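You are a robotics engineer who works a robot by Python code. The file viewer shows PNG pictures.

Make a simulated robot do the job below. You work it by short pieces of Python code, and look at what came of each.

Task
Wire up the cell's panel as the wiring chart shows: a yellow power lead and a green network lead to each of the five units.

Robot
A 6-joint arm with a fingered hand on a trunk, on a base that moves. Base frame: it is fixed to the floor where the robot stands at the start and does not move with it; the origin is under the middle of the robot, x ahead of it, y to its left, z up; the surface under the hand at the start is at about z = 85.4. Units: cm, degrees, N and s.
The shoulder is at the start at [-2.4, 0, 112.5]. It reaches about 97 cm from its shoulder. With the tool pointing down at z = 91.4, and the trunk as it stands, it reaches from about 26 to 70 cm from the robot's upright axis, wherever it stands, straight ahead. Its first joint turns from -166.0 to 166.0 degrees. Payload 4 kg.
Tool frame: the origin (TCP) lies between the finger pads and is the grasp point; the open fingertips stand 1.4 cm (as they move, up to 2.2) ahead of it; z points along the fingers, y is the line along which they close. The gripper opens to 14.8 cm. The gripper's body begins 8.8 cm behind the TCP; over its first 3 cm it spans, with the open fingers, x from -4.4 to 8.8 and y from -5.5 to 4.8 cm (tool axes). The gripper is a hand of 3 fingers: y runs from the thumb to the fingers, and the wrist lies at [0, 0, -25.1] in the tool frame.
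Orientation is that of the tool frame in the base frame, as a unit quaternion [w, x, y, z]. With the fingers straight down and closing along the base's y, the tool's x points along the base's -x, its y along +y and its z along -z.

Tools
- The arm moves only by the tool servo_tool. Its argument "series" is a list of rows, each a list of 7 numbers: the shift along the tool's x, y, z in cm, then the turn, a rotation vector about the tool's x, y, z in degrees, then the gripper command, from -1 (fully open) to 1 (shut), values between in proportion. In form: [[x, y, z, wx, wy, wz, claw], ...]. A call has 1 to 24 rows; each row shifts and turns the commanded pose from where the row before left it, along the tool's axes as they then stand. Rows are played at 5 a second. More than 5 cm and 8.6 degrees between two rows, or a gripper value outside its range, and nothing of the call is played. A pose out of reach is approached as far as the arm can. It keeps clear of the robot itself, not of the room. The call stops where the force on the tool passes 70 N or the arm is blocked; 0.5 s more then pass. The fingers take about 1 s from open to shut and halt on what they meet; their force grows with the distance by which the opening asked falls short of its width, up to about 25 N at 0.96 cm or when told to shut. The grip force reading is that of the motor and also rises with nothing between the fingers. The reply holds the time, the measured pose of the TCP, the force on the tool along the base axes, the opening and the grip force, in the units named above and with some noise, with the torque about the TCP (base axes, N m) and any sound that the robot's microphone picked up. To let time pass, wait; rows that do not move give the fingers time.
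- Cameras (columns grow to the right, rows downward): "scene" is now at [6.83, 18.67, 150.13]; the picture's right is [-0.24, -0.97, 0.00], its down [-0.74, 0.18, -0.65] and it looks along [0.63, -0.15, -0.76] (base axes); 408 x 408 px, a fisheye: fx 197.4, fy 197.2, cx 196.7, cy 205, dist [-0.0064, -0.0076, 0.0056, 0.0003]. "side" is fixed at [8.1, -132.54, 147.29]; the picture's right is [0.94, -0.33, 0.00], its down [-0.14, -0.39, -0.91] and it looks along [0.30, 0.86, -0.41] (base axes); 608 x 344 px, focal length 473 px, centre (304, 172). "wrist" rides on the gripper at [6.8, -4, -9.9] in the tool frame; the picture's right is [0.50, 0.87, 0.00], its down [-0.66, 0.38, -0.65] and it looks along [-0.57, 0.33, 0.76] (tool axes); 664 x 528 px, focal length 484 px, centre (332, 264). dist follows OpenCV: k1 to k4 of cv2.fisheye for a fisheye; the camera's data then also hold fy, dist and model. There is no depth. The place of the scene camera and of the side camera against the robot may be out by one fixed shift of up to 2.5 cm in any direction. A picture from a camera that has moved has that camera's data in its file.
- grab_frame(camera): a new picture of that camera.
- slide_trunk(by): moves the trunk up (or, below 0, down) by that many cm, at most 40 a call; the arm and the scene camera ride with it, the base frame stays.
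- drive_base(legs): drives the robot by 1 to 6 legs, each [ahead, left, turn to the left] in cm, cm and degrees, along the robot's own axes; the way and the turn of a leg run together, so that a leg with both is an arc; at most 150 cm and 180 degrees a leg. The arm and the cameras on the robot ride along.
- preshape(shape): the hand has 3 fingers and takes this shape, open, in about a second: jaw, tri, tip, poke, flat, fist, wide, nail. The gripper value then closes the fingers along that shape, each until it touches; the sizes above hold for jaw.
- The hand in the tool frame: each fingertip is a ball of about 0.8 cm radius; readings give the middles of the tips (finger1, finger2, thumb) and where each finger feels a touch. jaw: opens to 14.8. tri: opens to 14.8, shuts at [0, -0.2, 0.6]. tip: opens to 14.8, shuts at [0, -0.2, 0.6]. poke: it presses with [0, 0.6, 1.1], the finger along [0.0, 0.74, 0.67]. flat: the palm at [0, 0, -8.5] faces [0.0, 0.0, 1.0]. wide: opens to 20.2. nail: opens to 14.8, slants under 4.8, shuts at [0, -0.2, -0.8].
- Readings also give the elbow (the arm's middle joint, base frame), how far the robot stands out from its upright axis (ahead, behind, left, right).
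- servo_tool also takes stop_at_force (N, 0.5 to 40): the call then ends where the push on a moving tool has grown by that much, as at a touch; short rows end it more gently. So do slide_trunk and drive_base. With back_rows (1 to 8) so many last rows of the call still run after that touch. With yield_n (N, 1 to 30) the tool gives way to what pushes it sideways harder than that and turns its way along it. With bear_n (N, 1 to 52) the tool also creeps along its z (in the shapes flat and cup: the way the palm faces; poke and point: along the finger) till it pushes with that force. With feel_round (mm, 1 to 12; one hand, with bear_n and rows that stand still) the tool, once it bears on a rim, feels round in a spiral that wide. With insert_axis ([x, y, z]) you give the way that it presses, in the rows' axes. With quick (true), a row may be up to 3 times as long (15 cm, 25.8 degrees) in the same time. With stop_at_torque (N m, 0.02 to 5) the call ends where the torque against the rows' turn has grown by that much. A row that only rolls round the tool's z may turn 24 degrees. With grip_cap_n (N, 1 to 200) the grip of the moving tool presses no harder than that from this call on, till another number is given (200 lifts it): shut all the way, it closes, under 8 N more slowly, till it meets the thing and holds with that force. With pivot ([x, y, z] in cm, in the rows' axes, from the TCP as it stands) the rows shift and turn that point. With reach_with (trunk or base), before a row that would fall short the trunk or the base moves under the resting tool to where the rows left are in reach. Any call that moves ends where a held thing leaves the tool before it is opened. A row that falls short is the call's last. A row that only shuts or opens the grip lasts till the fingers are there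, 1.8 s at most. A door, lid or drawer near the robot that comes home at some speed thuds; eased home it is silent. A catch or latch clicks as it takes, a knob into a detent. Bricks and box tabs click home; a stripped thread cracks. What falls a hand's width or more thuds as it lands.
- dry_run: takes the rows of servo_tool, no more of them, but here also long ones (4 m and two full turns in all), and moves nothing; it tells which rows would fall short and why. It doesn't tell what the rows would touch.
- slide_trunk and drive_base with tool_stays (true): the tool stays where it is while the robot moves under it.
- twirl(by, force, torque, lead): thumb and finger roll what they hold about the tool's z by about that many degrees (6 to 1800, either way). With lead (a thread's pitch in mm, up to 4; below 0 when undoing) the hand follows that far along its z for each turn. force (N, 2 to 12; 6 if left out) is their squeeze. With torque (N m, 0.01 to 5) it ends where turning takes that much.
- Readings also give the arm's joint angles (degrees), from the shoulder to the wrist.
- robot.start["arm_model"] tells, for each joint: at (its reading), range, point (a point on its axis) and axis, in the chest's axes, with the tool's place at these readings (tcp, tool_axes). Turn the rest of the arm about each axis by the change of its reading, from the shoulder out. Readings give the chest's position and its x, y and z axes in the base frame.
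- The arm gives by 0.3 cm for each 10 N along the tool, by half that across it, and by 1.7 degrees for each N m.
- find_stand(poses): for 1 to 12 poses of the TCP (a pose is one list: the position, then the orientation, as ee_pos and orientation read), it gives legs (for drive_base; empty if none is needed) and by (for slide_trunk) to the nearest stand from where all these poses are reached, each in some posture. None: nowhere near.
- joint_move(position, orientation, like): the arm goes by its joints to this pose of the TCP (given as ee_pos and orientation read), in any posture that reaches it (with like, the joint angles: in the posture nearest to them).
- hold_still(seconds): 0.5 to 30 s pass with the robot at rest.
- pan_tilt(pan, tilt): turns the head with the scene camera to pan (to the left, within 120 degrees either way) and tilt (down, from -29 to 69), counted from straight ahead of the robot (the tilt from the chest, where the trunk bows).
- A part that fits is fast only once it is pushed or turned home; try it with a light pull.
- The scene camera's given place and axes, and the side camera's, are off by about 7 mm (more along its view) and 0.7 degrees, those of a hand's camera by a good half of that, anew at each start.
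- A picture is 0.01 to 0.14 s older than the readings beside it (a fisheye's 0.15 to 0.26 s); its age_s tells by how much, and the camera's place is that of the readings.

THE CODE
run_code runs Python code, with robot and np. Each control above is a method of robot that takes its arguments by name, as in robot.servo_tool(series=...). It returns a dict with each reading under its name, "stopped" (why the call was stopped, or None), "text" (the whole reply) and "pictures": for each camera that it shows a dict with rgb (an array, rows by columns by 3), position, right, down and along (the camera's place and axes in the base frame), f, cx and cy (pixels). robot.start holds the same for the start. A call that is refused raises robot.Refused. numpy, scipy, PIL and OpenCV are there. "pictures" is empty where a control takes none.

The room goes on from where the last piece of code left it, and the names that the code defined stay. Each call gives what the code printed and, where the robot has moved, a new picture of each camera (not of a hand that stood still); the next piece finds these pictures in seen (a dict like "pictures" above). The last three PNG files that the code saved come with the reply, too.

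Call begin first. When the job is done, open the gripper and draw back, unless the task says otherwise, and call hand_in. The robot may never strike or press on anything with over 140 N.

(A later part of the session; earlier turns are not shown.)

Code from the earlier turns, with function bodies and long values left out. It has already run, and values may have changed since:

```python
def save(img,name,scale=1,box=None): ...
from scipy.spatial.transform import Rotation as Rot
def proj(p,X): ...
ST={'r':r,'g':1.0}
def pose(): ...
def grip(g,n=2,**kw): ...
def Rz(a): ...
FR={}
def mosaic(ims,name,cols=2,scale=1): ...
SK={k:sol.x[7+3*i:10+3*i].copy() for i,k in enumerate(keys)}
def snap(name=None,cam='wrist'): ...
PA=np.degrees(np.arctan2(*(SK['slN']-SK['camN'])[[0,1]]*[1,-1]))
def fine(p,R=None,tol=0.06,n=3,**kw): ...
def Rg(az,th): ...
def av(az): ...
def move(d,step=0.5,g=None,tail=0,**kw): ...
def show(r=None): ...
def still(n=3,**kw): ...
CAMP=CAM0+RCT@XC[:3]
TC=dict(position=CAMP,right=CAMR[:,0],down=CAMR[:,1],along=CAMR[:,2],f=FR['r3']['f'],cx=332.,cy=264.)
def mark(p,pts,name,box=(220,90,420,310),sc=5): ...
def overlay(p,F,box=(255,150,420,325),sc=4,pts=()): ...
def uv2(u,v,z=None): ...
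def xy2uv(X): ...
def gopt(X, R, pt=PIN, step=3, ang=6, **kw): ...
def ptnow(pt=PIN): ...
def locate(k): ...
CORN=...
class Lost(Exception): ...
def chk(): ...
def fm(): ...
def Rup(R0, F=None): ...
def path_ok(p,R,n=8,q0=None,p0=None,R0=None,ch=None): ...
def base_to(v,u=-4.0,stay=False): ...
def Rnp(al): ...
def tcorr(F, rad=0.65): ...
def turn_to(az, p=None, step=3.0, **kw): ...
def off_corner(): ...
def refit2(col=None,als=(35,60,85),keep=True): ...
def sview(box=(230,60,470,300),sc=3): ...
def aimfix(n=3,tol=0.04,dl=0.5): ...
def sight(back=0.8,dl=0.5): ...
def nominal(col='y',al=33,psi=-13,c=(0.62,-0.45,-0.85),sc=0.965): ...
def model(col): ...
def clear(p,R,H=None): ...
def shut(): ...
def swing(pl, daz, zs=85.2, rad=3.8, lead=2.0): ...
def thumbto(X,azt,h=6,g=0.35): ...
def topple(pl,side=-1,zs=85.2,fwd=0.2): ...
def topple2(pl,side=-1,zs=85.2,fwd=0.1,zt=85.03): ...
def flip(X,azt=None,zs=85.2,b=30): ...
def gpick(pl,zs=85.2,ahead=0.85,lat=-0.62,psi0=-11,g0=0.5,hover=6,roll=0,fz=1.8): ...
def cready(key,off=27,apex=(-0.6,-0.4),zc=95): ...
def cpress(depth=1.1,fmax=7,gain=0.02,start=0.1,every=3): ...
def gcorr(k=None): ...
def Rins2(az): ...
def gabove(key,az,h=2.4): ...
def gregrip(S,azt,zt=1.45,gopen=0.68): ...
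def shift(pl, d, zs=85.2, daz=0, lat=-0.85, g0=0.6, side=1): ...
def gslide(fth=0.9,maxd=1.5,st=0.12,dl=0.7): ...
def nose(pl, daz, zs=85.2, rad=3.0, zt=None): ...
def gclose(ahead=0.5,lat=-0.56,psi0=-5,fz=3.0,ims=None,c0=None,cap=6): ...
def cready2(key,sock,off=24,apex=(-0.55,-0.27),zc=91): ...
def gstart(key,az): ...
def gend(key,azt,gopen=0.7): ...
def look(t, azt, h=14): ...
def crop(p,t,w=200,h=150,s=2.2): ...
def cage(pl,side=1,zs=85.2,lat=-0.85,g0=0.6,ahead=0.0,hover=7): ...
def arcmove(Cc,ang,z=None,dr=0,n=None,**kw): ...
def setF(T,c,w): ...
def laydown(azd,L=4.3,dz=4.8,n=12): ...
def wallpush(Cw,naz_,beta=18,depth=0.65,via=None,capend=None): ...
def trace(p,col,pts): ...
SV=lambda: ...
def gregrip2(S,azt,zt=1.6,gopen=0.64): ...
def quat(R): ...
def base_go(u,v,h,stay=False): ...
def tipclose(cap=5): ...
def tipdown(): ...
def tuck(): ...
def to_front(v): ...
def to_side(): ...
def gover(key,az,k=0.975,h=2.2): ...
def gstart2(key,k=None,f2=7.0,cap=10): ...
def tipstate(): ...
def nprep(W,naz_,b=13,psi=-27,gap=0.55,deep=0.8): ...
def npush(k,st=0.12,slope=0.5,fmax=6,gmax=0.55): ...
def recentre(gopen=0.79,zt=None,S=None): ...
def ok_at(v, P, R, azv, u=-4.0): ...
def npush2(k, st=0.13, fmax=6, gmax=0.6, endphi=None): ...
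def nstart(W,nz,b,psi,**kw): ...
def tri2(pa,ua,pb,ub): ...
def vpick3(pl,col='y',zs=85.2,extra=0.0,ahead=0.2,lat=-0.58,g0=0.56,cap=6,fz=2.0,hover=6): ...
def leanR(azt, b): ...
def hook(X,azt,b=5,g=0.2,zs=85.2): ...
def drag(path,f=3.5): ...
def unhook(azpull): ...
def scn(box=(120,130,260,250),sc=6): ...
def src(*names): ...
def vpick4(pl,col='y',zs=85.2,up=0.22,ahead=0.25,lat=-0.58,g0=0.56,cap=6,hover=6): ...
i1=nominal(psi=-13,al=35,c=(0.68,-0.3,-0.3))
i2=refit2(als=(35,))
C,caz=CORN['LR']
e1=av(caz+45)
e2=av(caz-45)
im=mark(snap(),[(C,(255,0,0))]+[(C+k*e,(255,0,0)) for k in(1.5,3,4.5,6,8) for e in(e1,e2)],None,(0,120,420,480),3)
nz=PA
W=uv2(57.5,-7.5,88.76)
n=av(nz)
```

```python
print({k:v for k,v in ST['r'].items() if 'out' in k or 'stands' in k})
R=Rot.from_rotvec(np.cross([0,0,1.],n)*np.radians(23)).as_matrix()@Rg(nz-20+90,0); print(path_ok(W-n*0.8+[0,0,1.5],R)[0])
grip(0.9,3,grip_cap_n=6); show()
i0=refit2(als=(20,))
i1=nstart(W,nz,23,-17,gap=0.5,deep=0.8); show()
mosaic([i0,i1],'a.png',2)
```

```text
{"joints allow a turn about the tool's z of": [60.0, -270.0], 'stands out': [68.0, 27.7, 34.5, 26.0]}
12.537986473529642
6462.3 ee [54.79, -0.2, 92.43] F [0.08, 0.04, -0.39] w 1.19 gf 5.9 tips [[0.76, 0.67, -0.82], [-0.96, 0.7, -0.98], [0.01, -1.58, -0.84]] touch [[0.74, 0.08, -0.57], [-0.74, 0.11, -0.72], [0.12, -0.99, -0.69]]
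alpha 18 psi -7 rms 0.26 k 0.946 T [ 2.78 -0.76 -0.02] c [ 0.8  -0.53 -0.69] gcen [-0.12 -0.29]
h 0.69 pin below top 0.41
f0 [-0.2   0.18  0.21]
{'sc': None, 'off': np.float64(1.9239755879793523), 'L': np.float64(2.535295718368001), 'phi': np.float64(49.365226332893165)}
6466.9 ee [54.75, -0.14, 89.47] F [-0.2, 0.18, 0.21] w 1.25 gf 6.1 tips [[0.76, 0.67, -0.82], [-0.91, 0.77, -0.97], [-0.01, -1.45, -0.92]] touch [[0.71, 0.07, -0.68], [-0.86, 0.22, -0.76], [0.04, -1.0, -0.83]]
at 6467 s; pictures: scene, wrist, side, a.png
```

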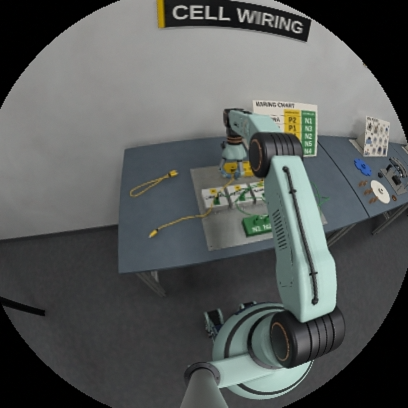

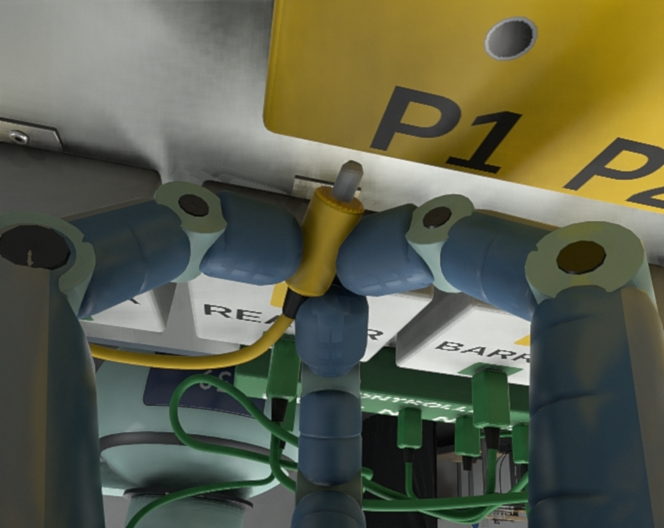

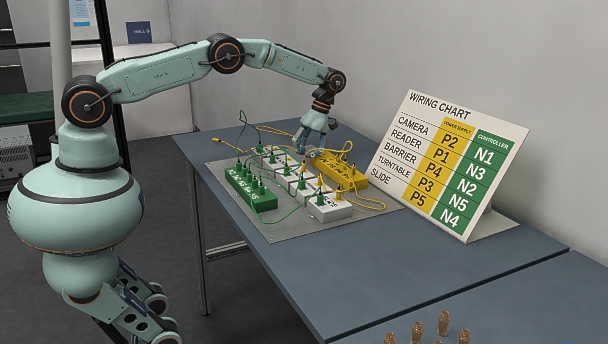

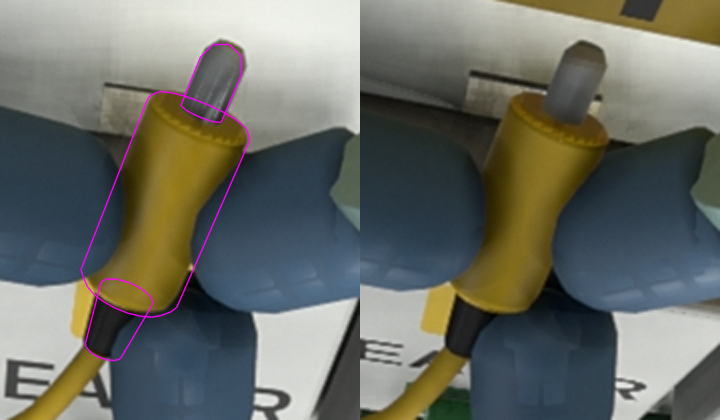

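```python
move([0,0,-0.15],0.15,tail=3); print(fm(),clear(*pose()))
o=npush2(8,gmax=0.45); show()
im=mark(snap(),[],None,(240,140,420,350),2); mosaic([i1,im],'a.png',2); print(type(o))
```

```text
[ 0.29 -0.02  0.05] (np.float64(0.31193683970161534), 'sup3')
s 0.10 z -0.06 fn 0.2 fz -0.4 | d 2.26 r2 1.19 gc -0.01 gf 6.2 phi 49 [True, True, True]
s 0.38 z -0.06 fn 0.1 fz -0.6 | d 2.56 r2 1.17 gc 0.12 gf 5.9 phi 49 [True, True, True]
s 0.53 z -0.04 fn 0.1 fz -0.3 | d 2.56 r2 1.17 gc 0.12 gf 6.4 phi 49 [True, True, True]
s 0.63 z -0.07 fn 0.0 fz -0.4 | d 2.39 r2 1.17 gc 0.06 gf 6.1 phi 49 [True, True, True]
s 0.72 z 0.01 fn -1.0 fz -0.2 | d 2.39 r2 1.19 gc 0.07 gf 6.4 phi 49 [True, True, True]
s 0.95 z 0.03 fn -2.3 fz -0.4 | d 2.47 r2 1.19 gc 0.11 gf 6.3 phi 43 [True, True, True]
s 1.00 z 0.01 fn -2.1 fz -0.0 | d 2.49 r2 1.19 gc 0.14 gf 6.4 phi 36 [True, True, True]
s 1.05 z 0.07 fn -2.7 fz 0.5 | d 2.42 r2 1.29 gc 0.03 gf 5.5 phi 35 [True, True, True]
6475.6 ee [55.79, 0.04, 89.54] F [-2.8, -0.63, 0.67] w 1.25 gf 5.5 tips [[0.95, 0.68, -0.88], [-1.0, 0.81, -0.97], [0.06, -1.57, -0.84]] touch [[0.62, 0.09, -0.24], [-0.75, 0.06, -0.64], [0.05, -0.94, -0.58]]
<class 'numpy.ndarray'>
at 6476 s; pictures: scene, wrist, side, a.png
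```

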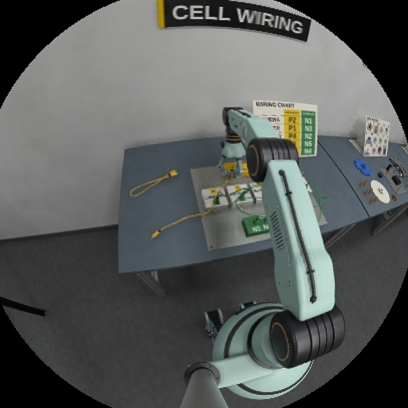

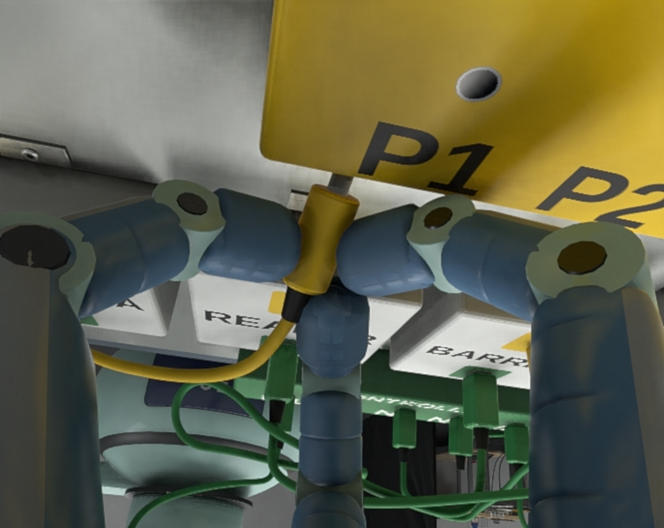

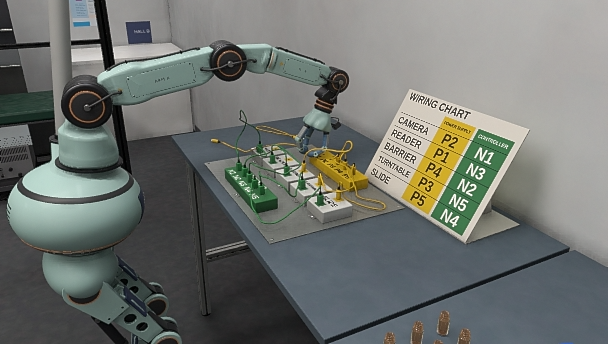

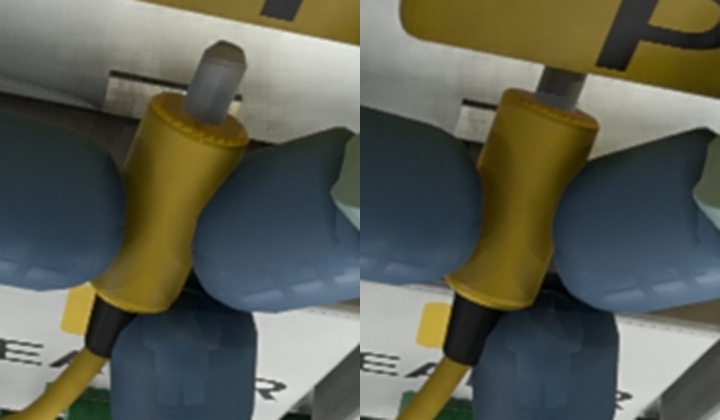

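```python
ims=[im]
for j in range(2):
    o=npush2(3,gmax=0.45); ims.append(mark(snap(),[],None,(240,140,420,350),2))
show(); mosaic(ims,'a.png',3)
```

```text
s 1.36 z 0.06 fn -2.0 fz 0.0 | d 2.42 r2 1.20 gc 0.09 gf 6.4 phi 33 [True, True, True]
s 1.26 z 0.15 fn -2.2 fz 0.1 | d 2.36 r2 1.29 gc -0.02 gf 6.1 phi 25 [True, True, True]
s 1.55 z 0.19 fn -2.8 fz 0.2 | d 2.43 r2 1.16 gc 0.07 gf 5.4 phi 28 [True, True, True]
s 1.62 z 0.31 fn -1.0 fz -0.3 | d 2.52 r2 1.23 gc 0.10 gf 6.6 phi 21 [True, True, True]
s 1.72 z 0.19 fn 0.3 fz -0.4 | d 1.99 r2 1.41 gc -0.19 gf 4.0 phi 19 [True, True, True]
s 1.95 z 0.29 fn -0.1 fz -0.3 | d 2.17 r2 1.41 gc -0.18 gf 5.5 phi 17 [True, True, True]
6482.0 ee [56.67, 0.21, 89.76] F [-0.27, 0.21, -0.05] w 1.23 gf 5.5 tips [[0.73, 0.69, -1.01], [-1.17, 0.79, -0.82], [-0.03, -1.34, -0.94]] touch [[0.45, -0.01, -0.28], [-0.79, 0.04, -0.27], [-0.27, -0.96, -0.63]]
at 6482 s; pictures: scene, wrist, side, a.png
```

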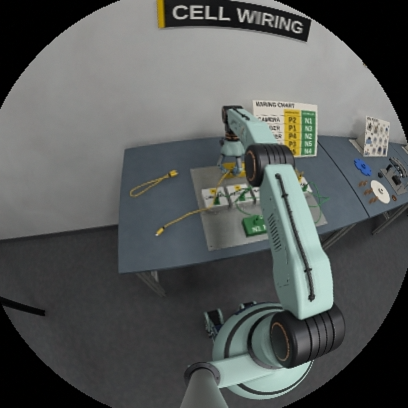

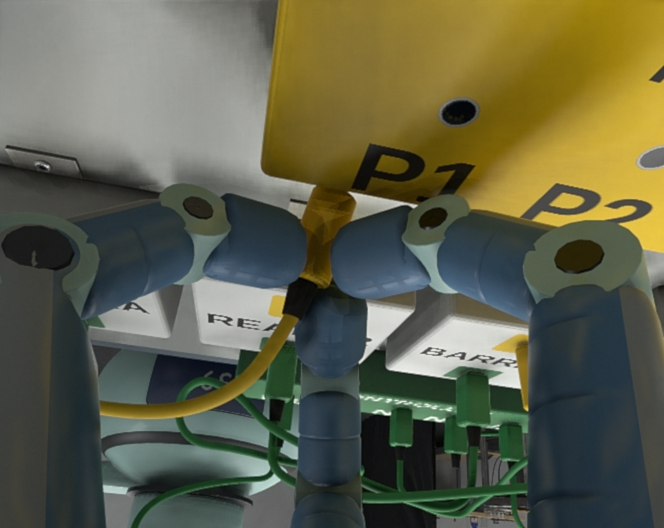

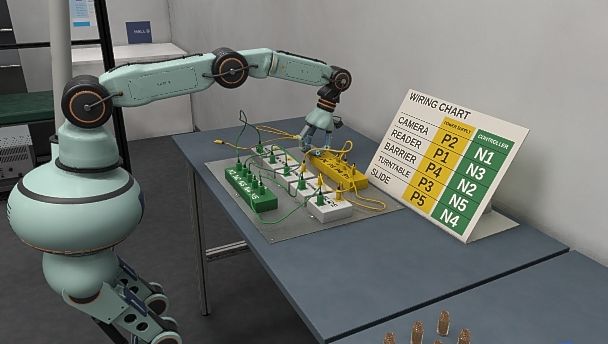

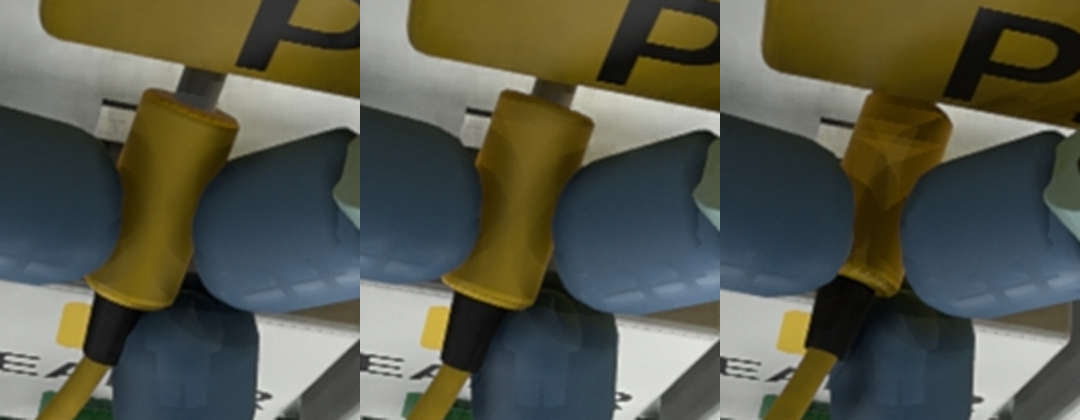

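```python
grip(0.95,3,grip_cap_n=6); show(); ims=[mark(snap(),[],None,(240,140,420,350),2)]
for j in range(2):
    o=npush2(2,gmax=0.45); ims.append(mark(snap(),[],None,(240,140,420,350),2))
show(); mosaic(ims,'a.png',3)
```

```text
6482.7 ee [56.67, 0.21, 89.76] F [-0.07, 0.14, -0.08] w 1.2 gf 6.1 tips [[0.78, 0.55, -0.9], [-0.94, 0.76, -0.95], [-0.03, -1.34, -0.94]] touch [[0.51, -0.04, -0.03], [-0.8, 0.04, -0.35], [-0.21, -0.92, -0.59]]
s 2.01 z 0.37 fn 0.4 fz -0.6 | d 2.06 r2 1.21 gc -0.08 gf 5.7 phi 11 [True, True, True]
s 2.20 z 0.38 fn -0.1 fz -0.6 | d 2.27 r2 1.25 gc -0.07 gf 5.8 phi 10 [True, True, True]
s 2.34 z 0.23 fn 0.3 fz -0.6 | d 2.27 r2 1.25 gc -0.07 gf 5.9 phi 5 [True, True, True]
s 2.46 z 0.22 fn -0.0 fz -0.3 | d 2.27 r2 1.25 gc -0.07 gf 5.9 phi 2 [True, True, True]
6486.7 ee [57.17, 0.29, 89.69] F [-0.24, 0.13, -0.08] w 1.13 gf 5.9 tips [[0.72, 0.67, -0.92], [-0.92, 0.84, -1.03], [-0.04, -1.47, -0.8]] touch [[0.47, -0.04, -0.1], [-0.71, 0.09, -0.34], [-0.19, -0.91, -0.62]]
at 6487 s; pictures: scene, wrist, side, a.png
```

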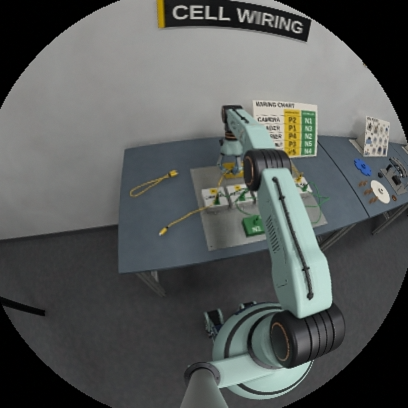

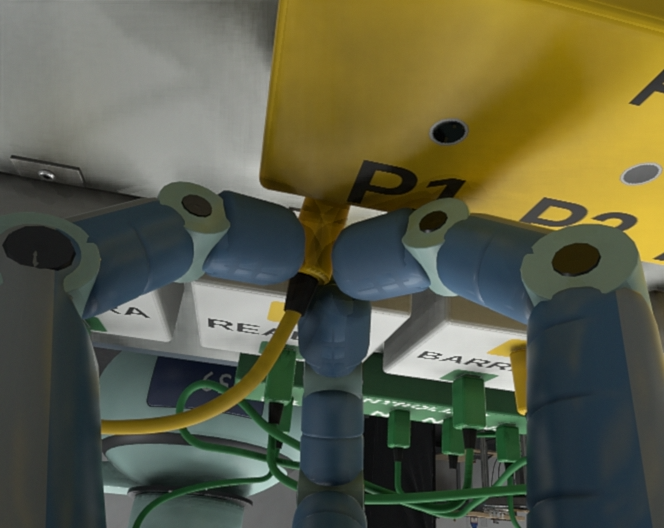

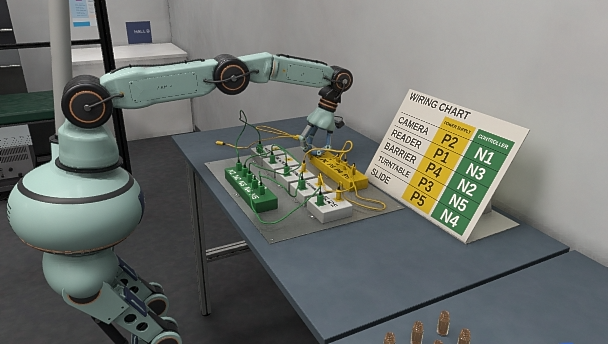

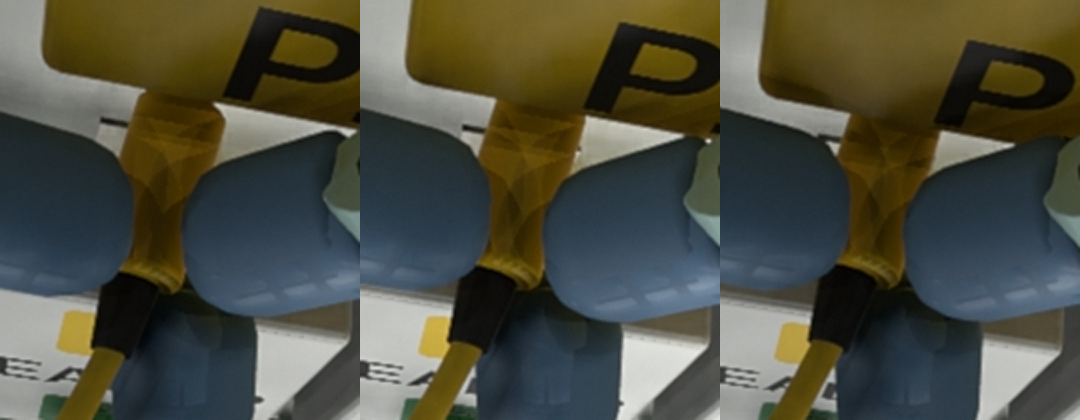

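```python
move(-n*2.2,0.5,tail=2); chk(); print(clear(*pose()))
i0=refit2(als=(60,75,90),keep=False); save(i0,'a.png'); show()
```

```text
(np.float64(0.5336161393313048), 'sup3')
alpha 55 psi -3 rms 0.28 k 0.964 T [ 1.51 -0.4   2.09] c [ 0.28 -0.35  0.34] gcen [-0.16 -0.19]
6488.2 ee [55.0, 0.02, 89.69] F [0.12, 0.31, -0.19] w 1.16 gf 5.8 tips [[0.73, 0.73, -0.89], [-0.92, 0.84, -1.03], [-0.04, -1.47, -0.8]] touch [[0.5, 0.0, -0.11], [-0.7, 0.07, -0.22], [-0.15, -1.0, -0.61]]
at 6488 s; pictures: scene, wrist, side, a.png
```

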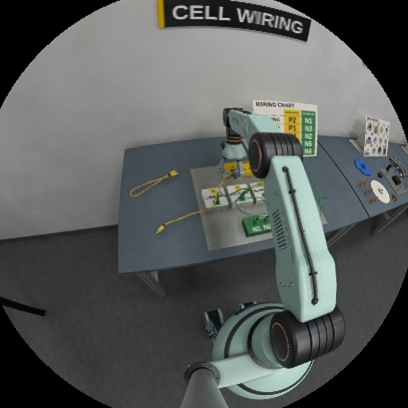

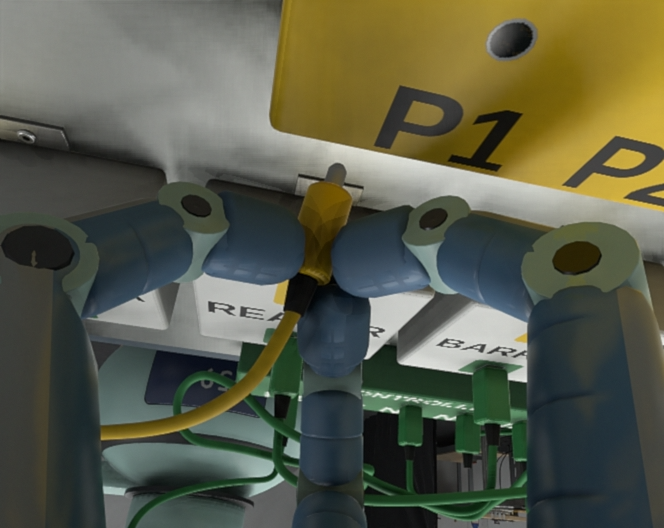

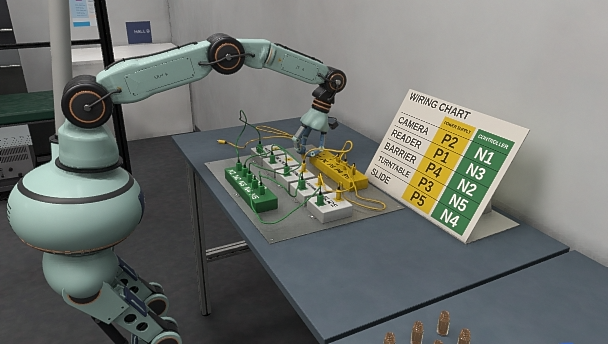

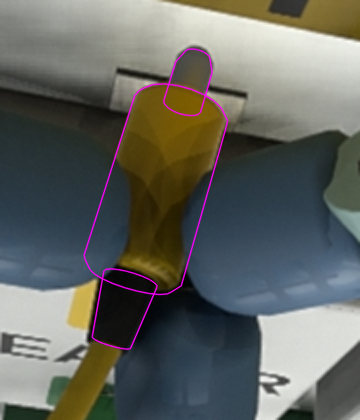

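```python
W2=uv2(57.7,-7.5,88.76)
i1=nstart(W2,nz,5,-6,gap=0.4,deep=0.55); i1=refit2(als=(55,)); ims=[i1]
for j in range(2):
    o=npush2(3,gmax=0.45); ims.append(mark(snap(),[],None,(240,140,420,350),2))
show(); mosaic(ims,'a.png',3)
```

```text
h 1.67 pin below top 0.55
f0 [ 0.23 -0.07 -0.1 ]
{'sc': None, 'off': np.float64(1.1465826898101705), 'L': np.float64(2.8658908271704475), 'phi': np.float64(23.58311622902736)}
alpha 54 psi -6 rms 0.26 k 0.942 T [ 1.53 -0.48  1.97] c [ 0.31 -0.35  0.27] gcen [-0.1  -0.24]
s 0.17 z -0.15 fn -0.2 fz -0.1 | d 2.38 r2 1.19 gc 0.04 gf 6.1 phi 24 [True, True, True]
s 0.39 z 0.04 fn -0.2 fz 0.1 | d 2.38 r2 1.19 gc 0.04 gf 6.1 phi 24 [True, True, True]
s 0.45 z 0.02 fn -0.4 fz -0.2 | d 2.13 r2 1.19 gc -0.04 gf 5.6 phi 24 [True, True, True]
s 0.63 z -0.06 fn -0.8 fz 0.0 | d 2.12 r2 1.28 gc -0.13 gf 5.8 phi 24 [True, True, True]
s 0.63 z 0.08 fn -0.8 fz -0.0 | d 2.27 r2 1.28 gc -0.08 gf 6.1 phi 19 [True, True, True]
s 0.78 z 0.05 fn -1.0 fz 0.1 | d 2.24 r2 1.28 gc -0.10 gf 5.7 phi 19 [True, True, True]
6498.8 ee [57.24, -0.25, 90.42] F [-0.74, -0.2, 0.02] w 1.17 gf 5.7 tips [[0.75, 0.57, -1.0], [-0.97, 0.84, -1.03], [-0.01, -1.54, -0.78]] touch [[0.13, 0.14, -0.33], [-0.8, 0.13, -0.34], [-0.21, -0.87, -0.52]]
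at 6499 s; pictures: scene, wrist, side, a.png
```

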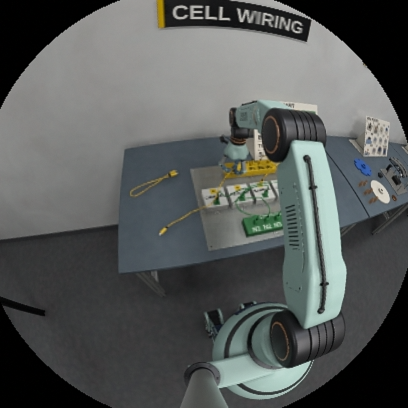

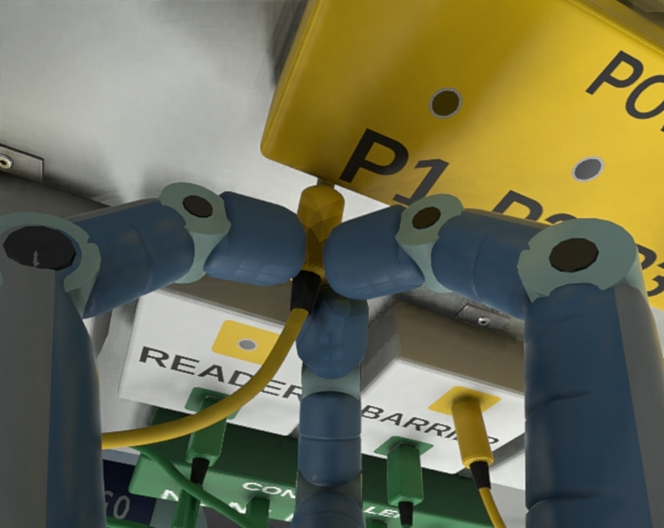

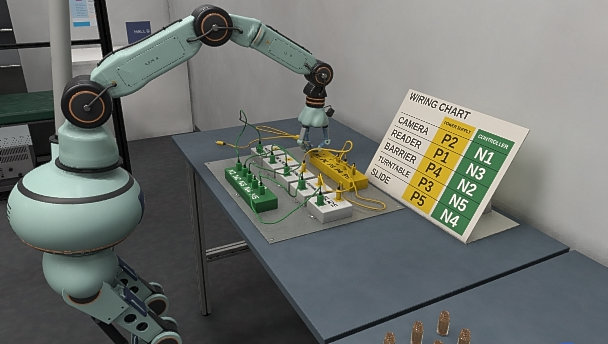

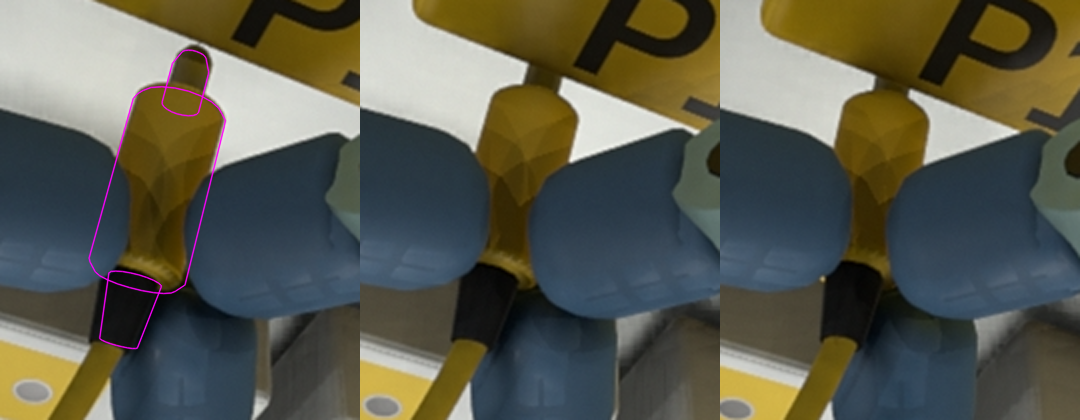

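```python
ims=[]
for j in range(2):
    o=npush2(2,gmax=0.45); ims.append(mark(snap(),[],None,(240,140,420,350),2))
move(-n*1.4,0.4,tail=2); chk()
ims.append(refit2(als=(70,85),keep=False)); show(); mosaic(ims,'a.png',3)
```

```text
s 0.99 z 0.22 fn -0.5 fz -0.1 | d 2.11 r2 1.28 gc -0.15 gf 3.0 phi 16 [False, True, True]
s 1.17 z 0.23 fn -0.8 fz 0.1 | d 2.15 r2 1.30 gc -0.12 gf 3.2 phi 12 [False, True, True]
s 1.24 z 0.21 fn -0.9 fz 0.5 | d 2.18 r2 1.30 gc -0.11 gf 3.7 phi 8 [False, True, True]
s 1.34 z 0.36 fn -0.9 fz 0.4 | d 2.18 r2 1.30 gc -0.11 gf 3.0 phi 7 [False, True, True]
alpha 85 psi 2 rms 0.30 k 0.986 T [ 0.23 -0.08  3.37] c [ 0.03 -0.09  1.19] gcen [-0.28 -0.15]
6504.0 ee [56.29, -0.33, 90.51] F [0.41, 0.02, -0.32] w 1.13 gf 4.4 tips [[0.81, 0.48, -0.97], [-1.02, 0.87, -0.98], [0.0, -1.37, -0.86]] touch [[0.36, 0.1, -0.27], [-0.64, 0.11, -0.38], [-0.09, -0.77, -0.76]]
at 6504 s; pictures: scene, wrist, side, a.png
```

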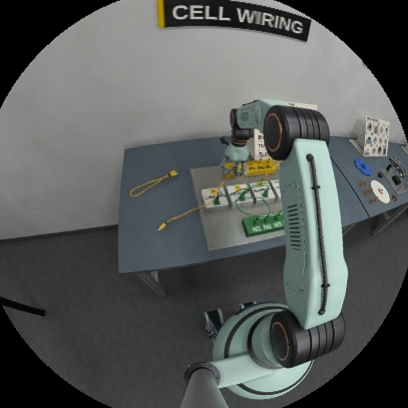

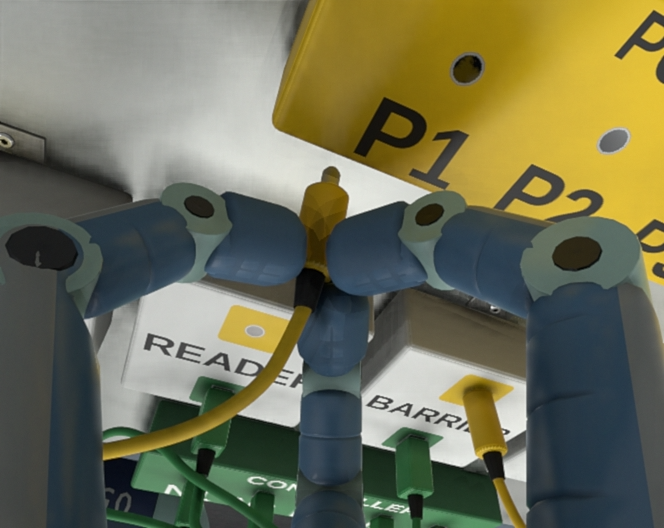

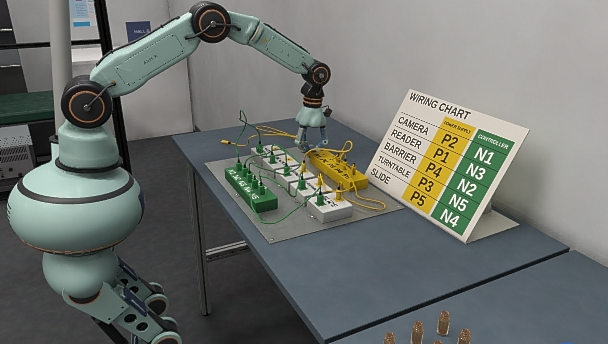

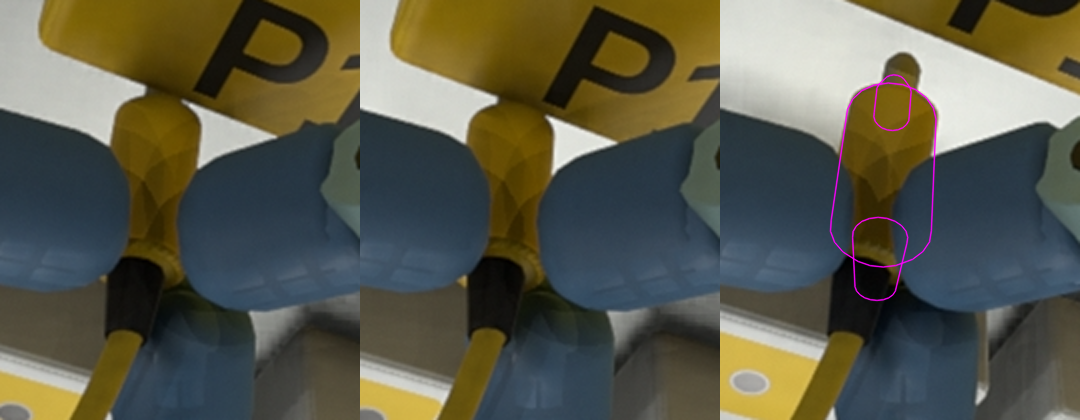

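```python
ims=[]
for al,c in((60,(0.2,-0.25,0.3)),(70,(0.1,-0.25,0.5))):
    nominal(psi=-5,al=al,c=c); ims.append(refit2(als=(),keep=True))
ims.append(mark(snap(),[],None,(260,155,390,330),3))
mosaic(ims,'a.png',3); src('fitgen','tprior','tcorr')
```

```text
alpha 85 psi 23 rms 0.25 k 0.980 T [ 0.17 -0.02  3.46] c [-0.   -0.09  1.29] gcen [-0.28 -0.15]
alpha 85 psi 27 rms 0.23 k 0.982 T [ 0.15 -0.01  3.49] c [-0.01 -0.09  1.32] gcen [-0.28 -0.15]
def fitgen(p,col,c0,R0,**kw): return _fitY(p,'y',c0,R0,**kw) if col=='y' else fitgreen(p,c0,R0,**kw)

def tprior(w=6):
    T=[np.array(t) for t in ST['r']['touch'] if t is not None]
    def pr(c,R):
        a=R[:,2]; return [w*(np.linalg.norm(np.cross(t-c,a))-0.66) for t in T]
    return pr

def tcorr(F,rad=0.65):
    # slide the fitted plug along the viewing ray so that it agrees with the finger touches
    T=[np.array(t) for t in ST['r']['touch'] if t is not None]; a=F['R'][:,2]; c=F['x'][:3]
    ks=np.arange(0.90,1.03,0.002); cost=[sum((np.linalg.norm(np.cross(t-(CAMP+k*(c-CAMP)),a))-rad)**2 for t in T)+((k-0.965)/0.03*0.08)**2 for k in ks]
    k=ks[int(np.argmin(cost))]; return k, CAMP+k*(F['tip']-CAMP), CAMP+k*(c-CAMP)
at 6504 s; pictures: a.png
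```

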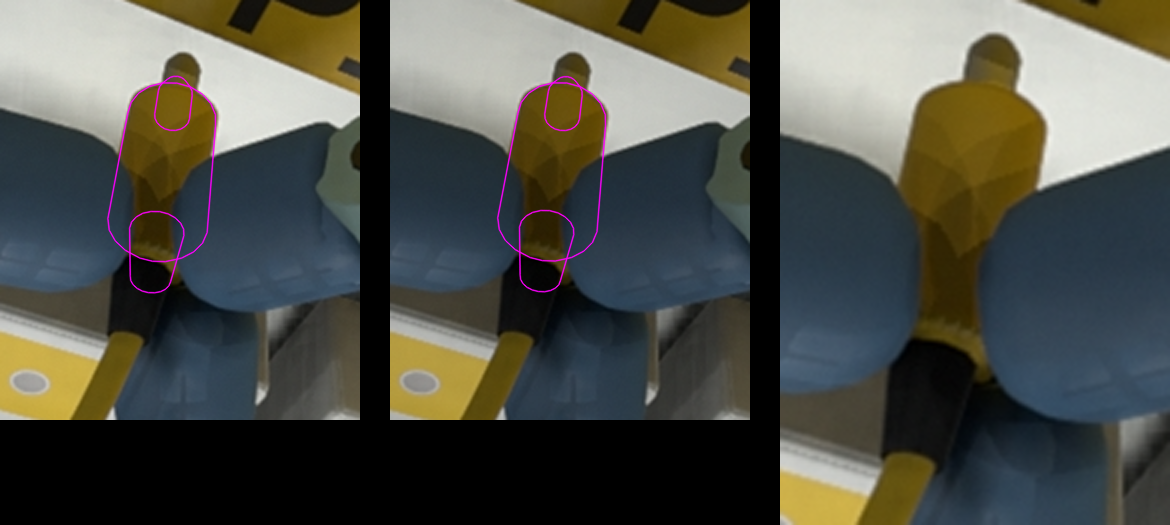

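```python
move([0,0,2.6],0.6,tail=1); chk()
turn_to(PA+100,uv2(56.5,-3,93.5),step=1.0); chk(); still(2)
ims=[]
for al,c in((60,(0.2,-0.25,0.3)),(70,(0.1,-0.25,0.5))):
    nominal(psi=-5,al=al,c=c); ims.append(refit2(als=(),keep=True))
ims.append(mark(snap(),[],None,(260,155,390,330),3))
mosaic(ims,'a.png',3); show()
```

```text
goto err 0.41434721601871977 0.29649676250219115
alpha 86 psi 28 rms 0.19 k 0.986 T [0.01 0.02 3.61] c [-0.13 -0.05  1.42] gcen [-0.18 -0.19]
alpha 86 psi 33 rms 0.18 k 0.984 T [0.01 0.03 3.61] c [-0.12 -0.06  1.43] gcen [-0.18 -0.19]
6507.4 ee [56.37, 4.84, 93.75] F [0.41, -0.54, 0.05] w 1.04 gf 6.0 tips [[0.74, 0.56, -0.97], [-0.86, 0.78, -0.9], [0.0, -1.37, -0.86]] touch [[0.38, 0.04, -0.27], [-0.77, 0.2, -0.32], [-0.14, -0.73, -0.47]]
at 6507 s; pictures: scene, wrist, side, a.png
```

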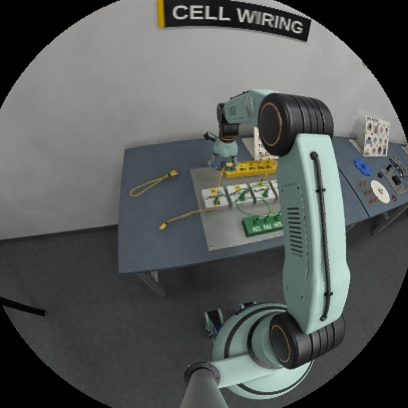

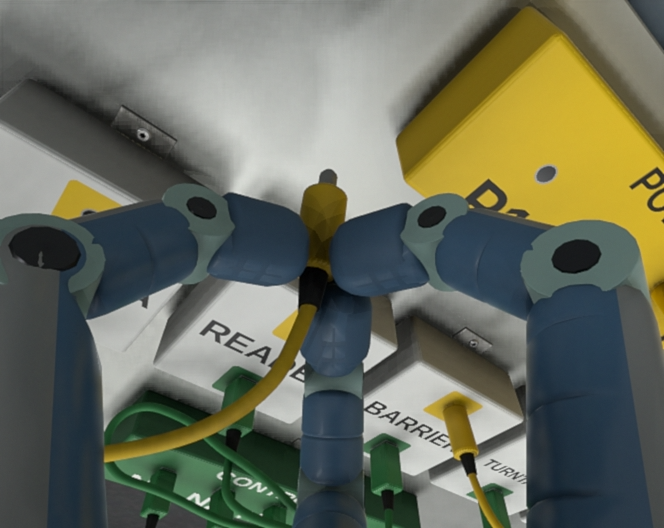

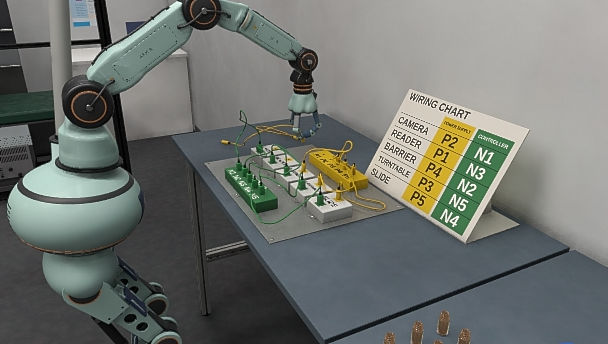

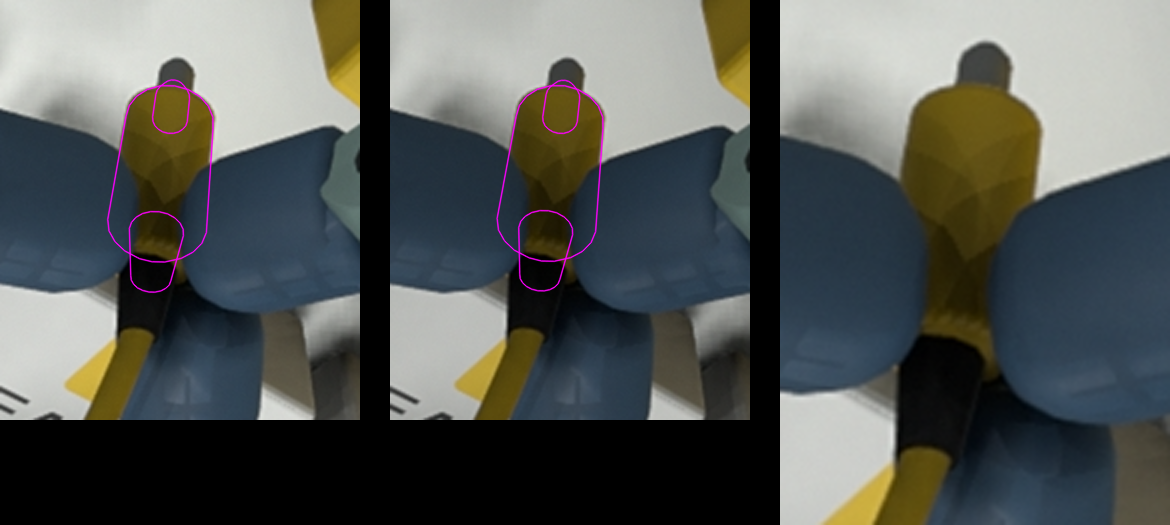

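```python
M=model('y')
for k in('body','rel','tip'):
    P=M[k]; print(k,[(round(z,2),round(np.hypot(*P[np.abs(P[:,2]-z)<1e-6][0,:2]),2)) for z in np.unique(P[:,2])])
from scipy.optimize import least_squares
def keyfit(tip,front,rim,rel,width=None,sc=3,box=(260,155),x0=(0.1,-0.25,0.5,-5,65),show_box=(260,155,390,330),k0=0.965):
    K=[(np.array(q,float)+0.5)/sc-0.5+box for q in(tip,front,rim,rel)]
    M=model('y'); zb=M['body'][:,2]; zr=M['rel'][:,2]
    th=np.linspace(0,2*np.pi,72,endpoint=False); circ=lambda r,z:np.c_[r*np.cos(th),r*np.sin(th),np.full(72,z)]
    rb=np.hypot(M['body'][:,0],M['body'][:,1]).max()
    S=[M['tip'],circ(rb,zb.max()),circ(rb,zb.min()),circ(0.21,zr.min())]
    d=K[0]-K[3]; d/=np.linalg.norm(d); l=np.array([-d[1],d[0]])
    T=[np.array(t) for t in ST['r']['touch'] if t is not None]
    def res(x):
        R=Rz(x[3])@Rnp(x[4]); c=x[:3]; out=[]
        for P,k in zip(S,K):
            U=proj(TC,P@R.T+c); out+=[(U@d).max()-k@d, 0.5*((U@l).max()+(U@l).min())-k@l]
        if width: U=proj(TC,S[1]@R.T+c); out.append(np.ptp(U@l)-width/sc)
        cr=CAMP+k0*(c-CAMP); out+=[8*(np.linalg.norm(np.cross(t-cr,R[:,2]))-0.65) for t in T]
        return out
    s=least_squares(res,x0,x_scale=[1,1,1,30,30]); x=s.x; R=Rz(x[3])@Rnp(x[4])
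    ST['F']=F=dict(x=np.r_[x[:3],0,0,0],R=R,tip=x[:3]+M['L']*R[:,2],rms=0,col='y'); k,Tt,c=tcorr(F); ST['T']=Tt; ST['pc']=c
    print('alpha %.0f psi %.0f k %.3f'%(x[4],x[3],k),'T',np.round(Tt,2),'c',np.round(c,2),'res',np.round(s.fun,1))
    return overlay(FR['n1'],F,show_box,3)
save(keyfit((205,42),(195,85),(178,315),(142,448),width=134),'a.png')
```

```text
body [(np.float64(-1.32), np.float64(0.58)), (np.float64(-1.2), np.float64(0.69)), (np.float64(1.24), np.float64(0.69)), (np.float64(1.32), np.float64(0.62))]
rel [(np.float64(-2.22), np.float64(0.26)), (np.float64(-1.32), np.float64(0.38))]
tip [(np.float64(1.32), np.float64(0.28)), (np.float64(1.95), np.float64(0.28)), (np.float64(2.15), np.float64(0.19)), (np.float64(2.22), np.float64(0.02))]
alpha 69 psi -14 k 0.966 T [ 0.87 -0.43  2.65] c [ 0.12 -0.25  0.64] res [-1.4 -0.1  1.8  1.  -3.4 -3.3  2.9  2.5  1.7 -0.4 -0.3 -0.5]
at 6507 s; pictures: a.png
```

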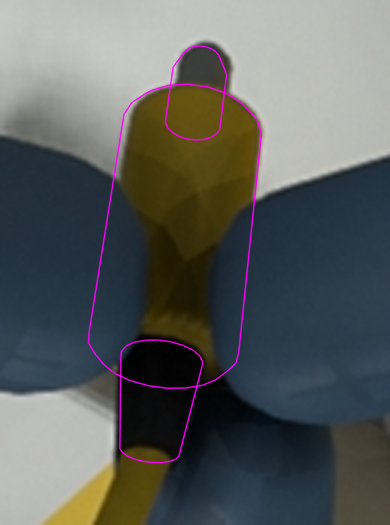

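```python
def Rpart(R,deg):
    Ru=Rup(R); rv=Rot.from_matrix(Ru@R.T).as_rotvec(); a=np.linalg.norm(rv); return Rot.from_rotvec(rv/a*min(a,np.radians(deg))).as_matrix()@R
def above2(key,R,h=2.0,hc=2.0):
    T=ST['T']; P=ptnow(T); z=max(P[2],88.76+hc)
    if P[2]<z-0.1: gopt([P[0],P[1],z],pose()[1],T,step=1); chk()
    gopt(np.r_[SK[key][:2],z],R,T,step=1.0); chk()
    fine(SK[key]+[0,0,h]-R@T,R,step=1); still(2)
    p,c=locate(key); print('socket off',None if c is None else c-SK[key]); ST['c']=c
    if c is None: raise Lost('no socket')
    return overlay(p,ST['F'],(240,110,410,310),2,[(c,(255,0,0))])
base_to(-8,u=-1.5,stay=True); chk()
for d in(10,14,18,21):
    R=Rpart(Rg(PA+95,0),d); p=SK['P1']+[0,0,2.2]-R@ST['T']; print(d,path_ok(p,R)[0],clear(p-[0,0,3],R))
show(); save(sview((0,60,400,344),3),'b.png')
```

```text
base None [-1.78 -8.2 ] 7.9 [56.34, 4.77, 93.6]
10 35.04488958178786 (np.float64(1.9637692101132245), 'sup18')
14 25.718458078227272 (np.float64(1.9550465104638277), 'sup18')
18 -1 (np.float64(1.7847485766536466), 'sup3')
21 -1 (np.float64(1.6446937649494333), 'sup3')
6509.5 ee [56.34, 4.77, 93.6] F [0.3, -0.3, -0.6] w 1.04 gf 5.5 tips [[0.74, 0.56, -0.97], [-0.86, 0.78, -0.9], [0.0, -1.37, -0.86]] touch [[0.43, 0.11, -0.27], [-0.67, 0.12, -0.28], [-0.03, -0.83, -0.47]]
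at 6509 s; pictures: scene, wrist, side, b.png
```

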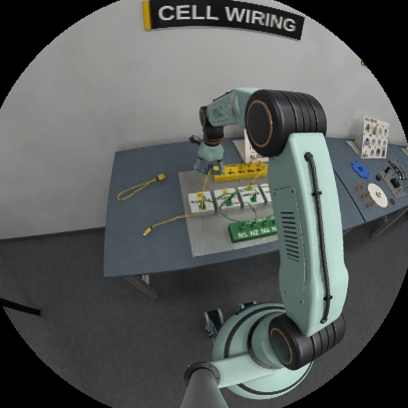

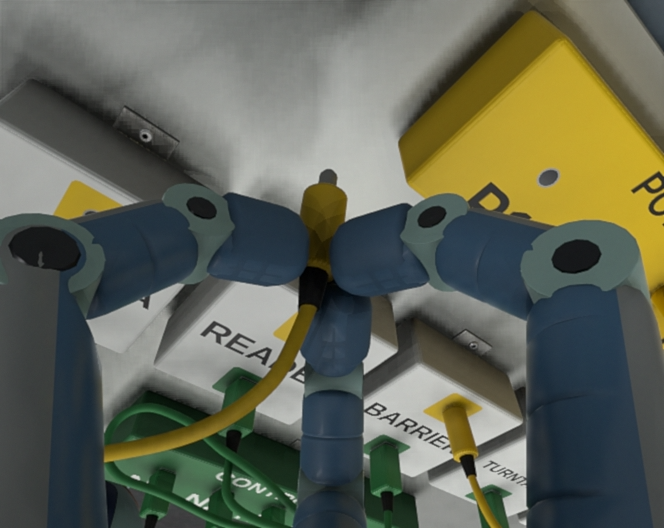

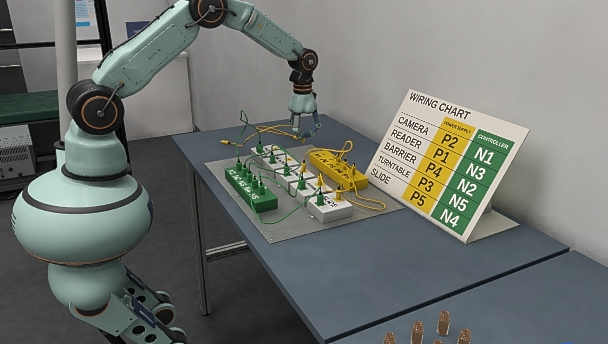

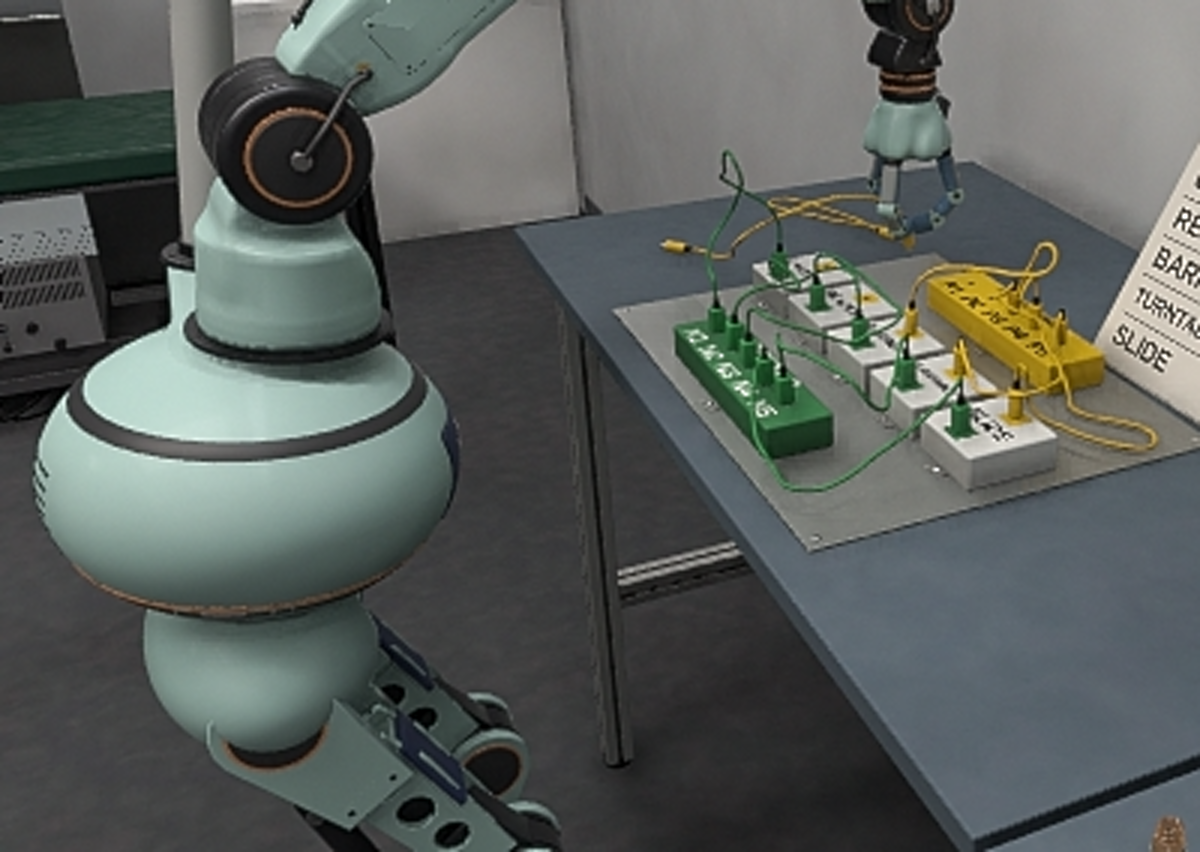

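```python
R=Rpart(Rg(PA+95,0),14)
i0=above2('P1',R,h=2.0,hc=2.4); show()
sight(); i1=aimfix(); mosaic([i0,i1],'a.png',2)
```

```text
socket off [ 0.03  0.12 -0.  ]
6515.3 ee [61.53, -1.19, 93.59] F [-0.25, 0.25, -0.34] w 1.01 gf 5.7 tips [[0.74, 0.56, -0.97], [-0.86, 0.78, -0.9], [0.0, -1.37, -0.86]] touch [[0.41, 0.18, -0.31], [-0.67, 0.24, -0.3], [-0.03, -0.85, -0.69]]
aim err [ 0.11 -0.  ] fit 0.19
aim err [-0.1  0. ] fit 0.19
aim err [0.07 0.05] fit 0.20
aim err [-0.04 -0.07] fit 0.18
at 6521 s; pictures: scene, wrist, side, a.png
```

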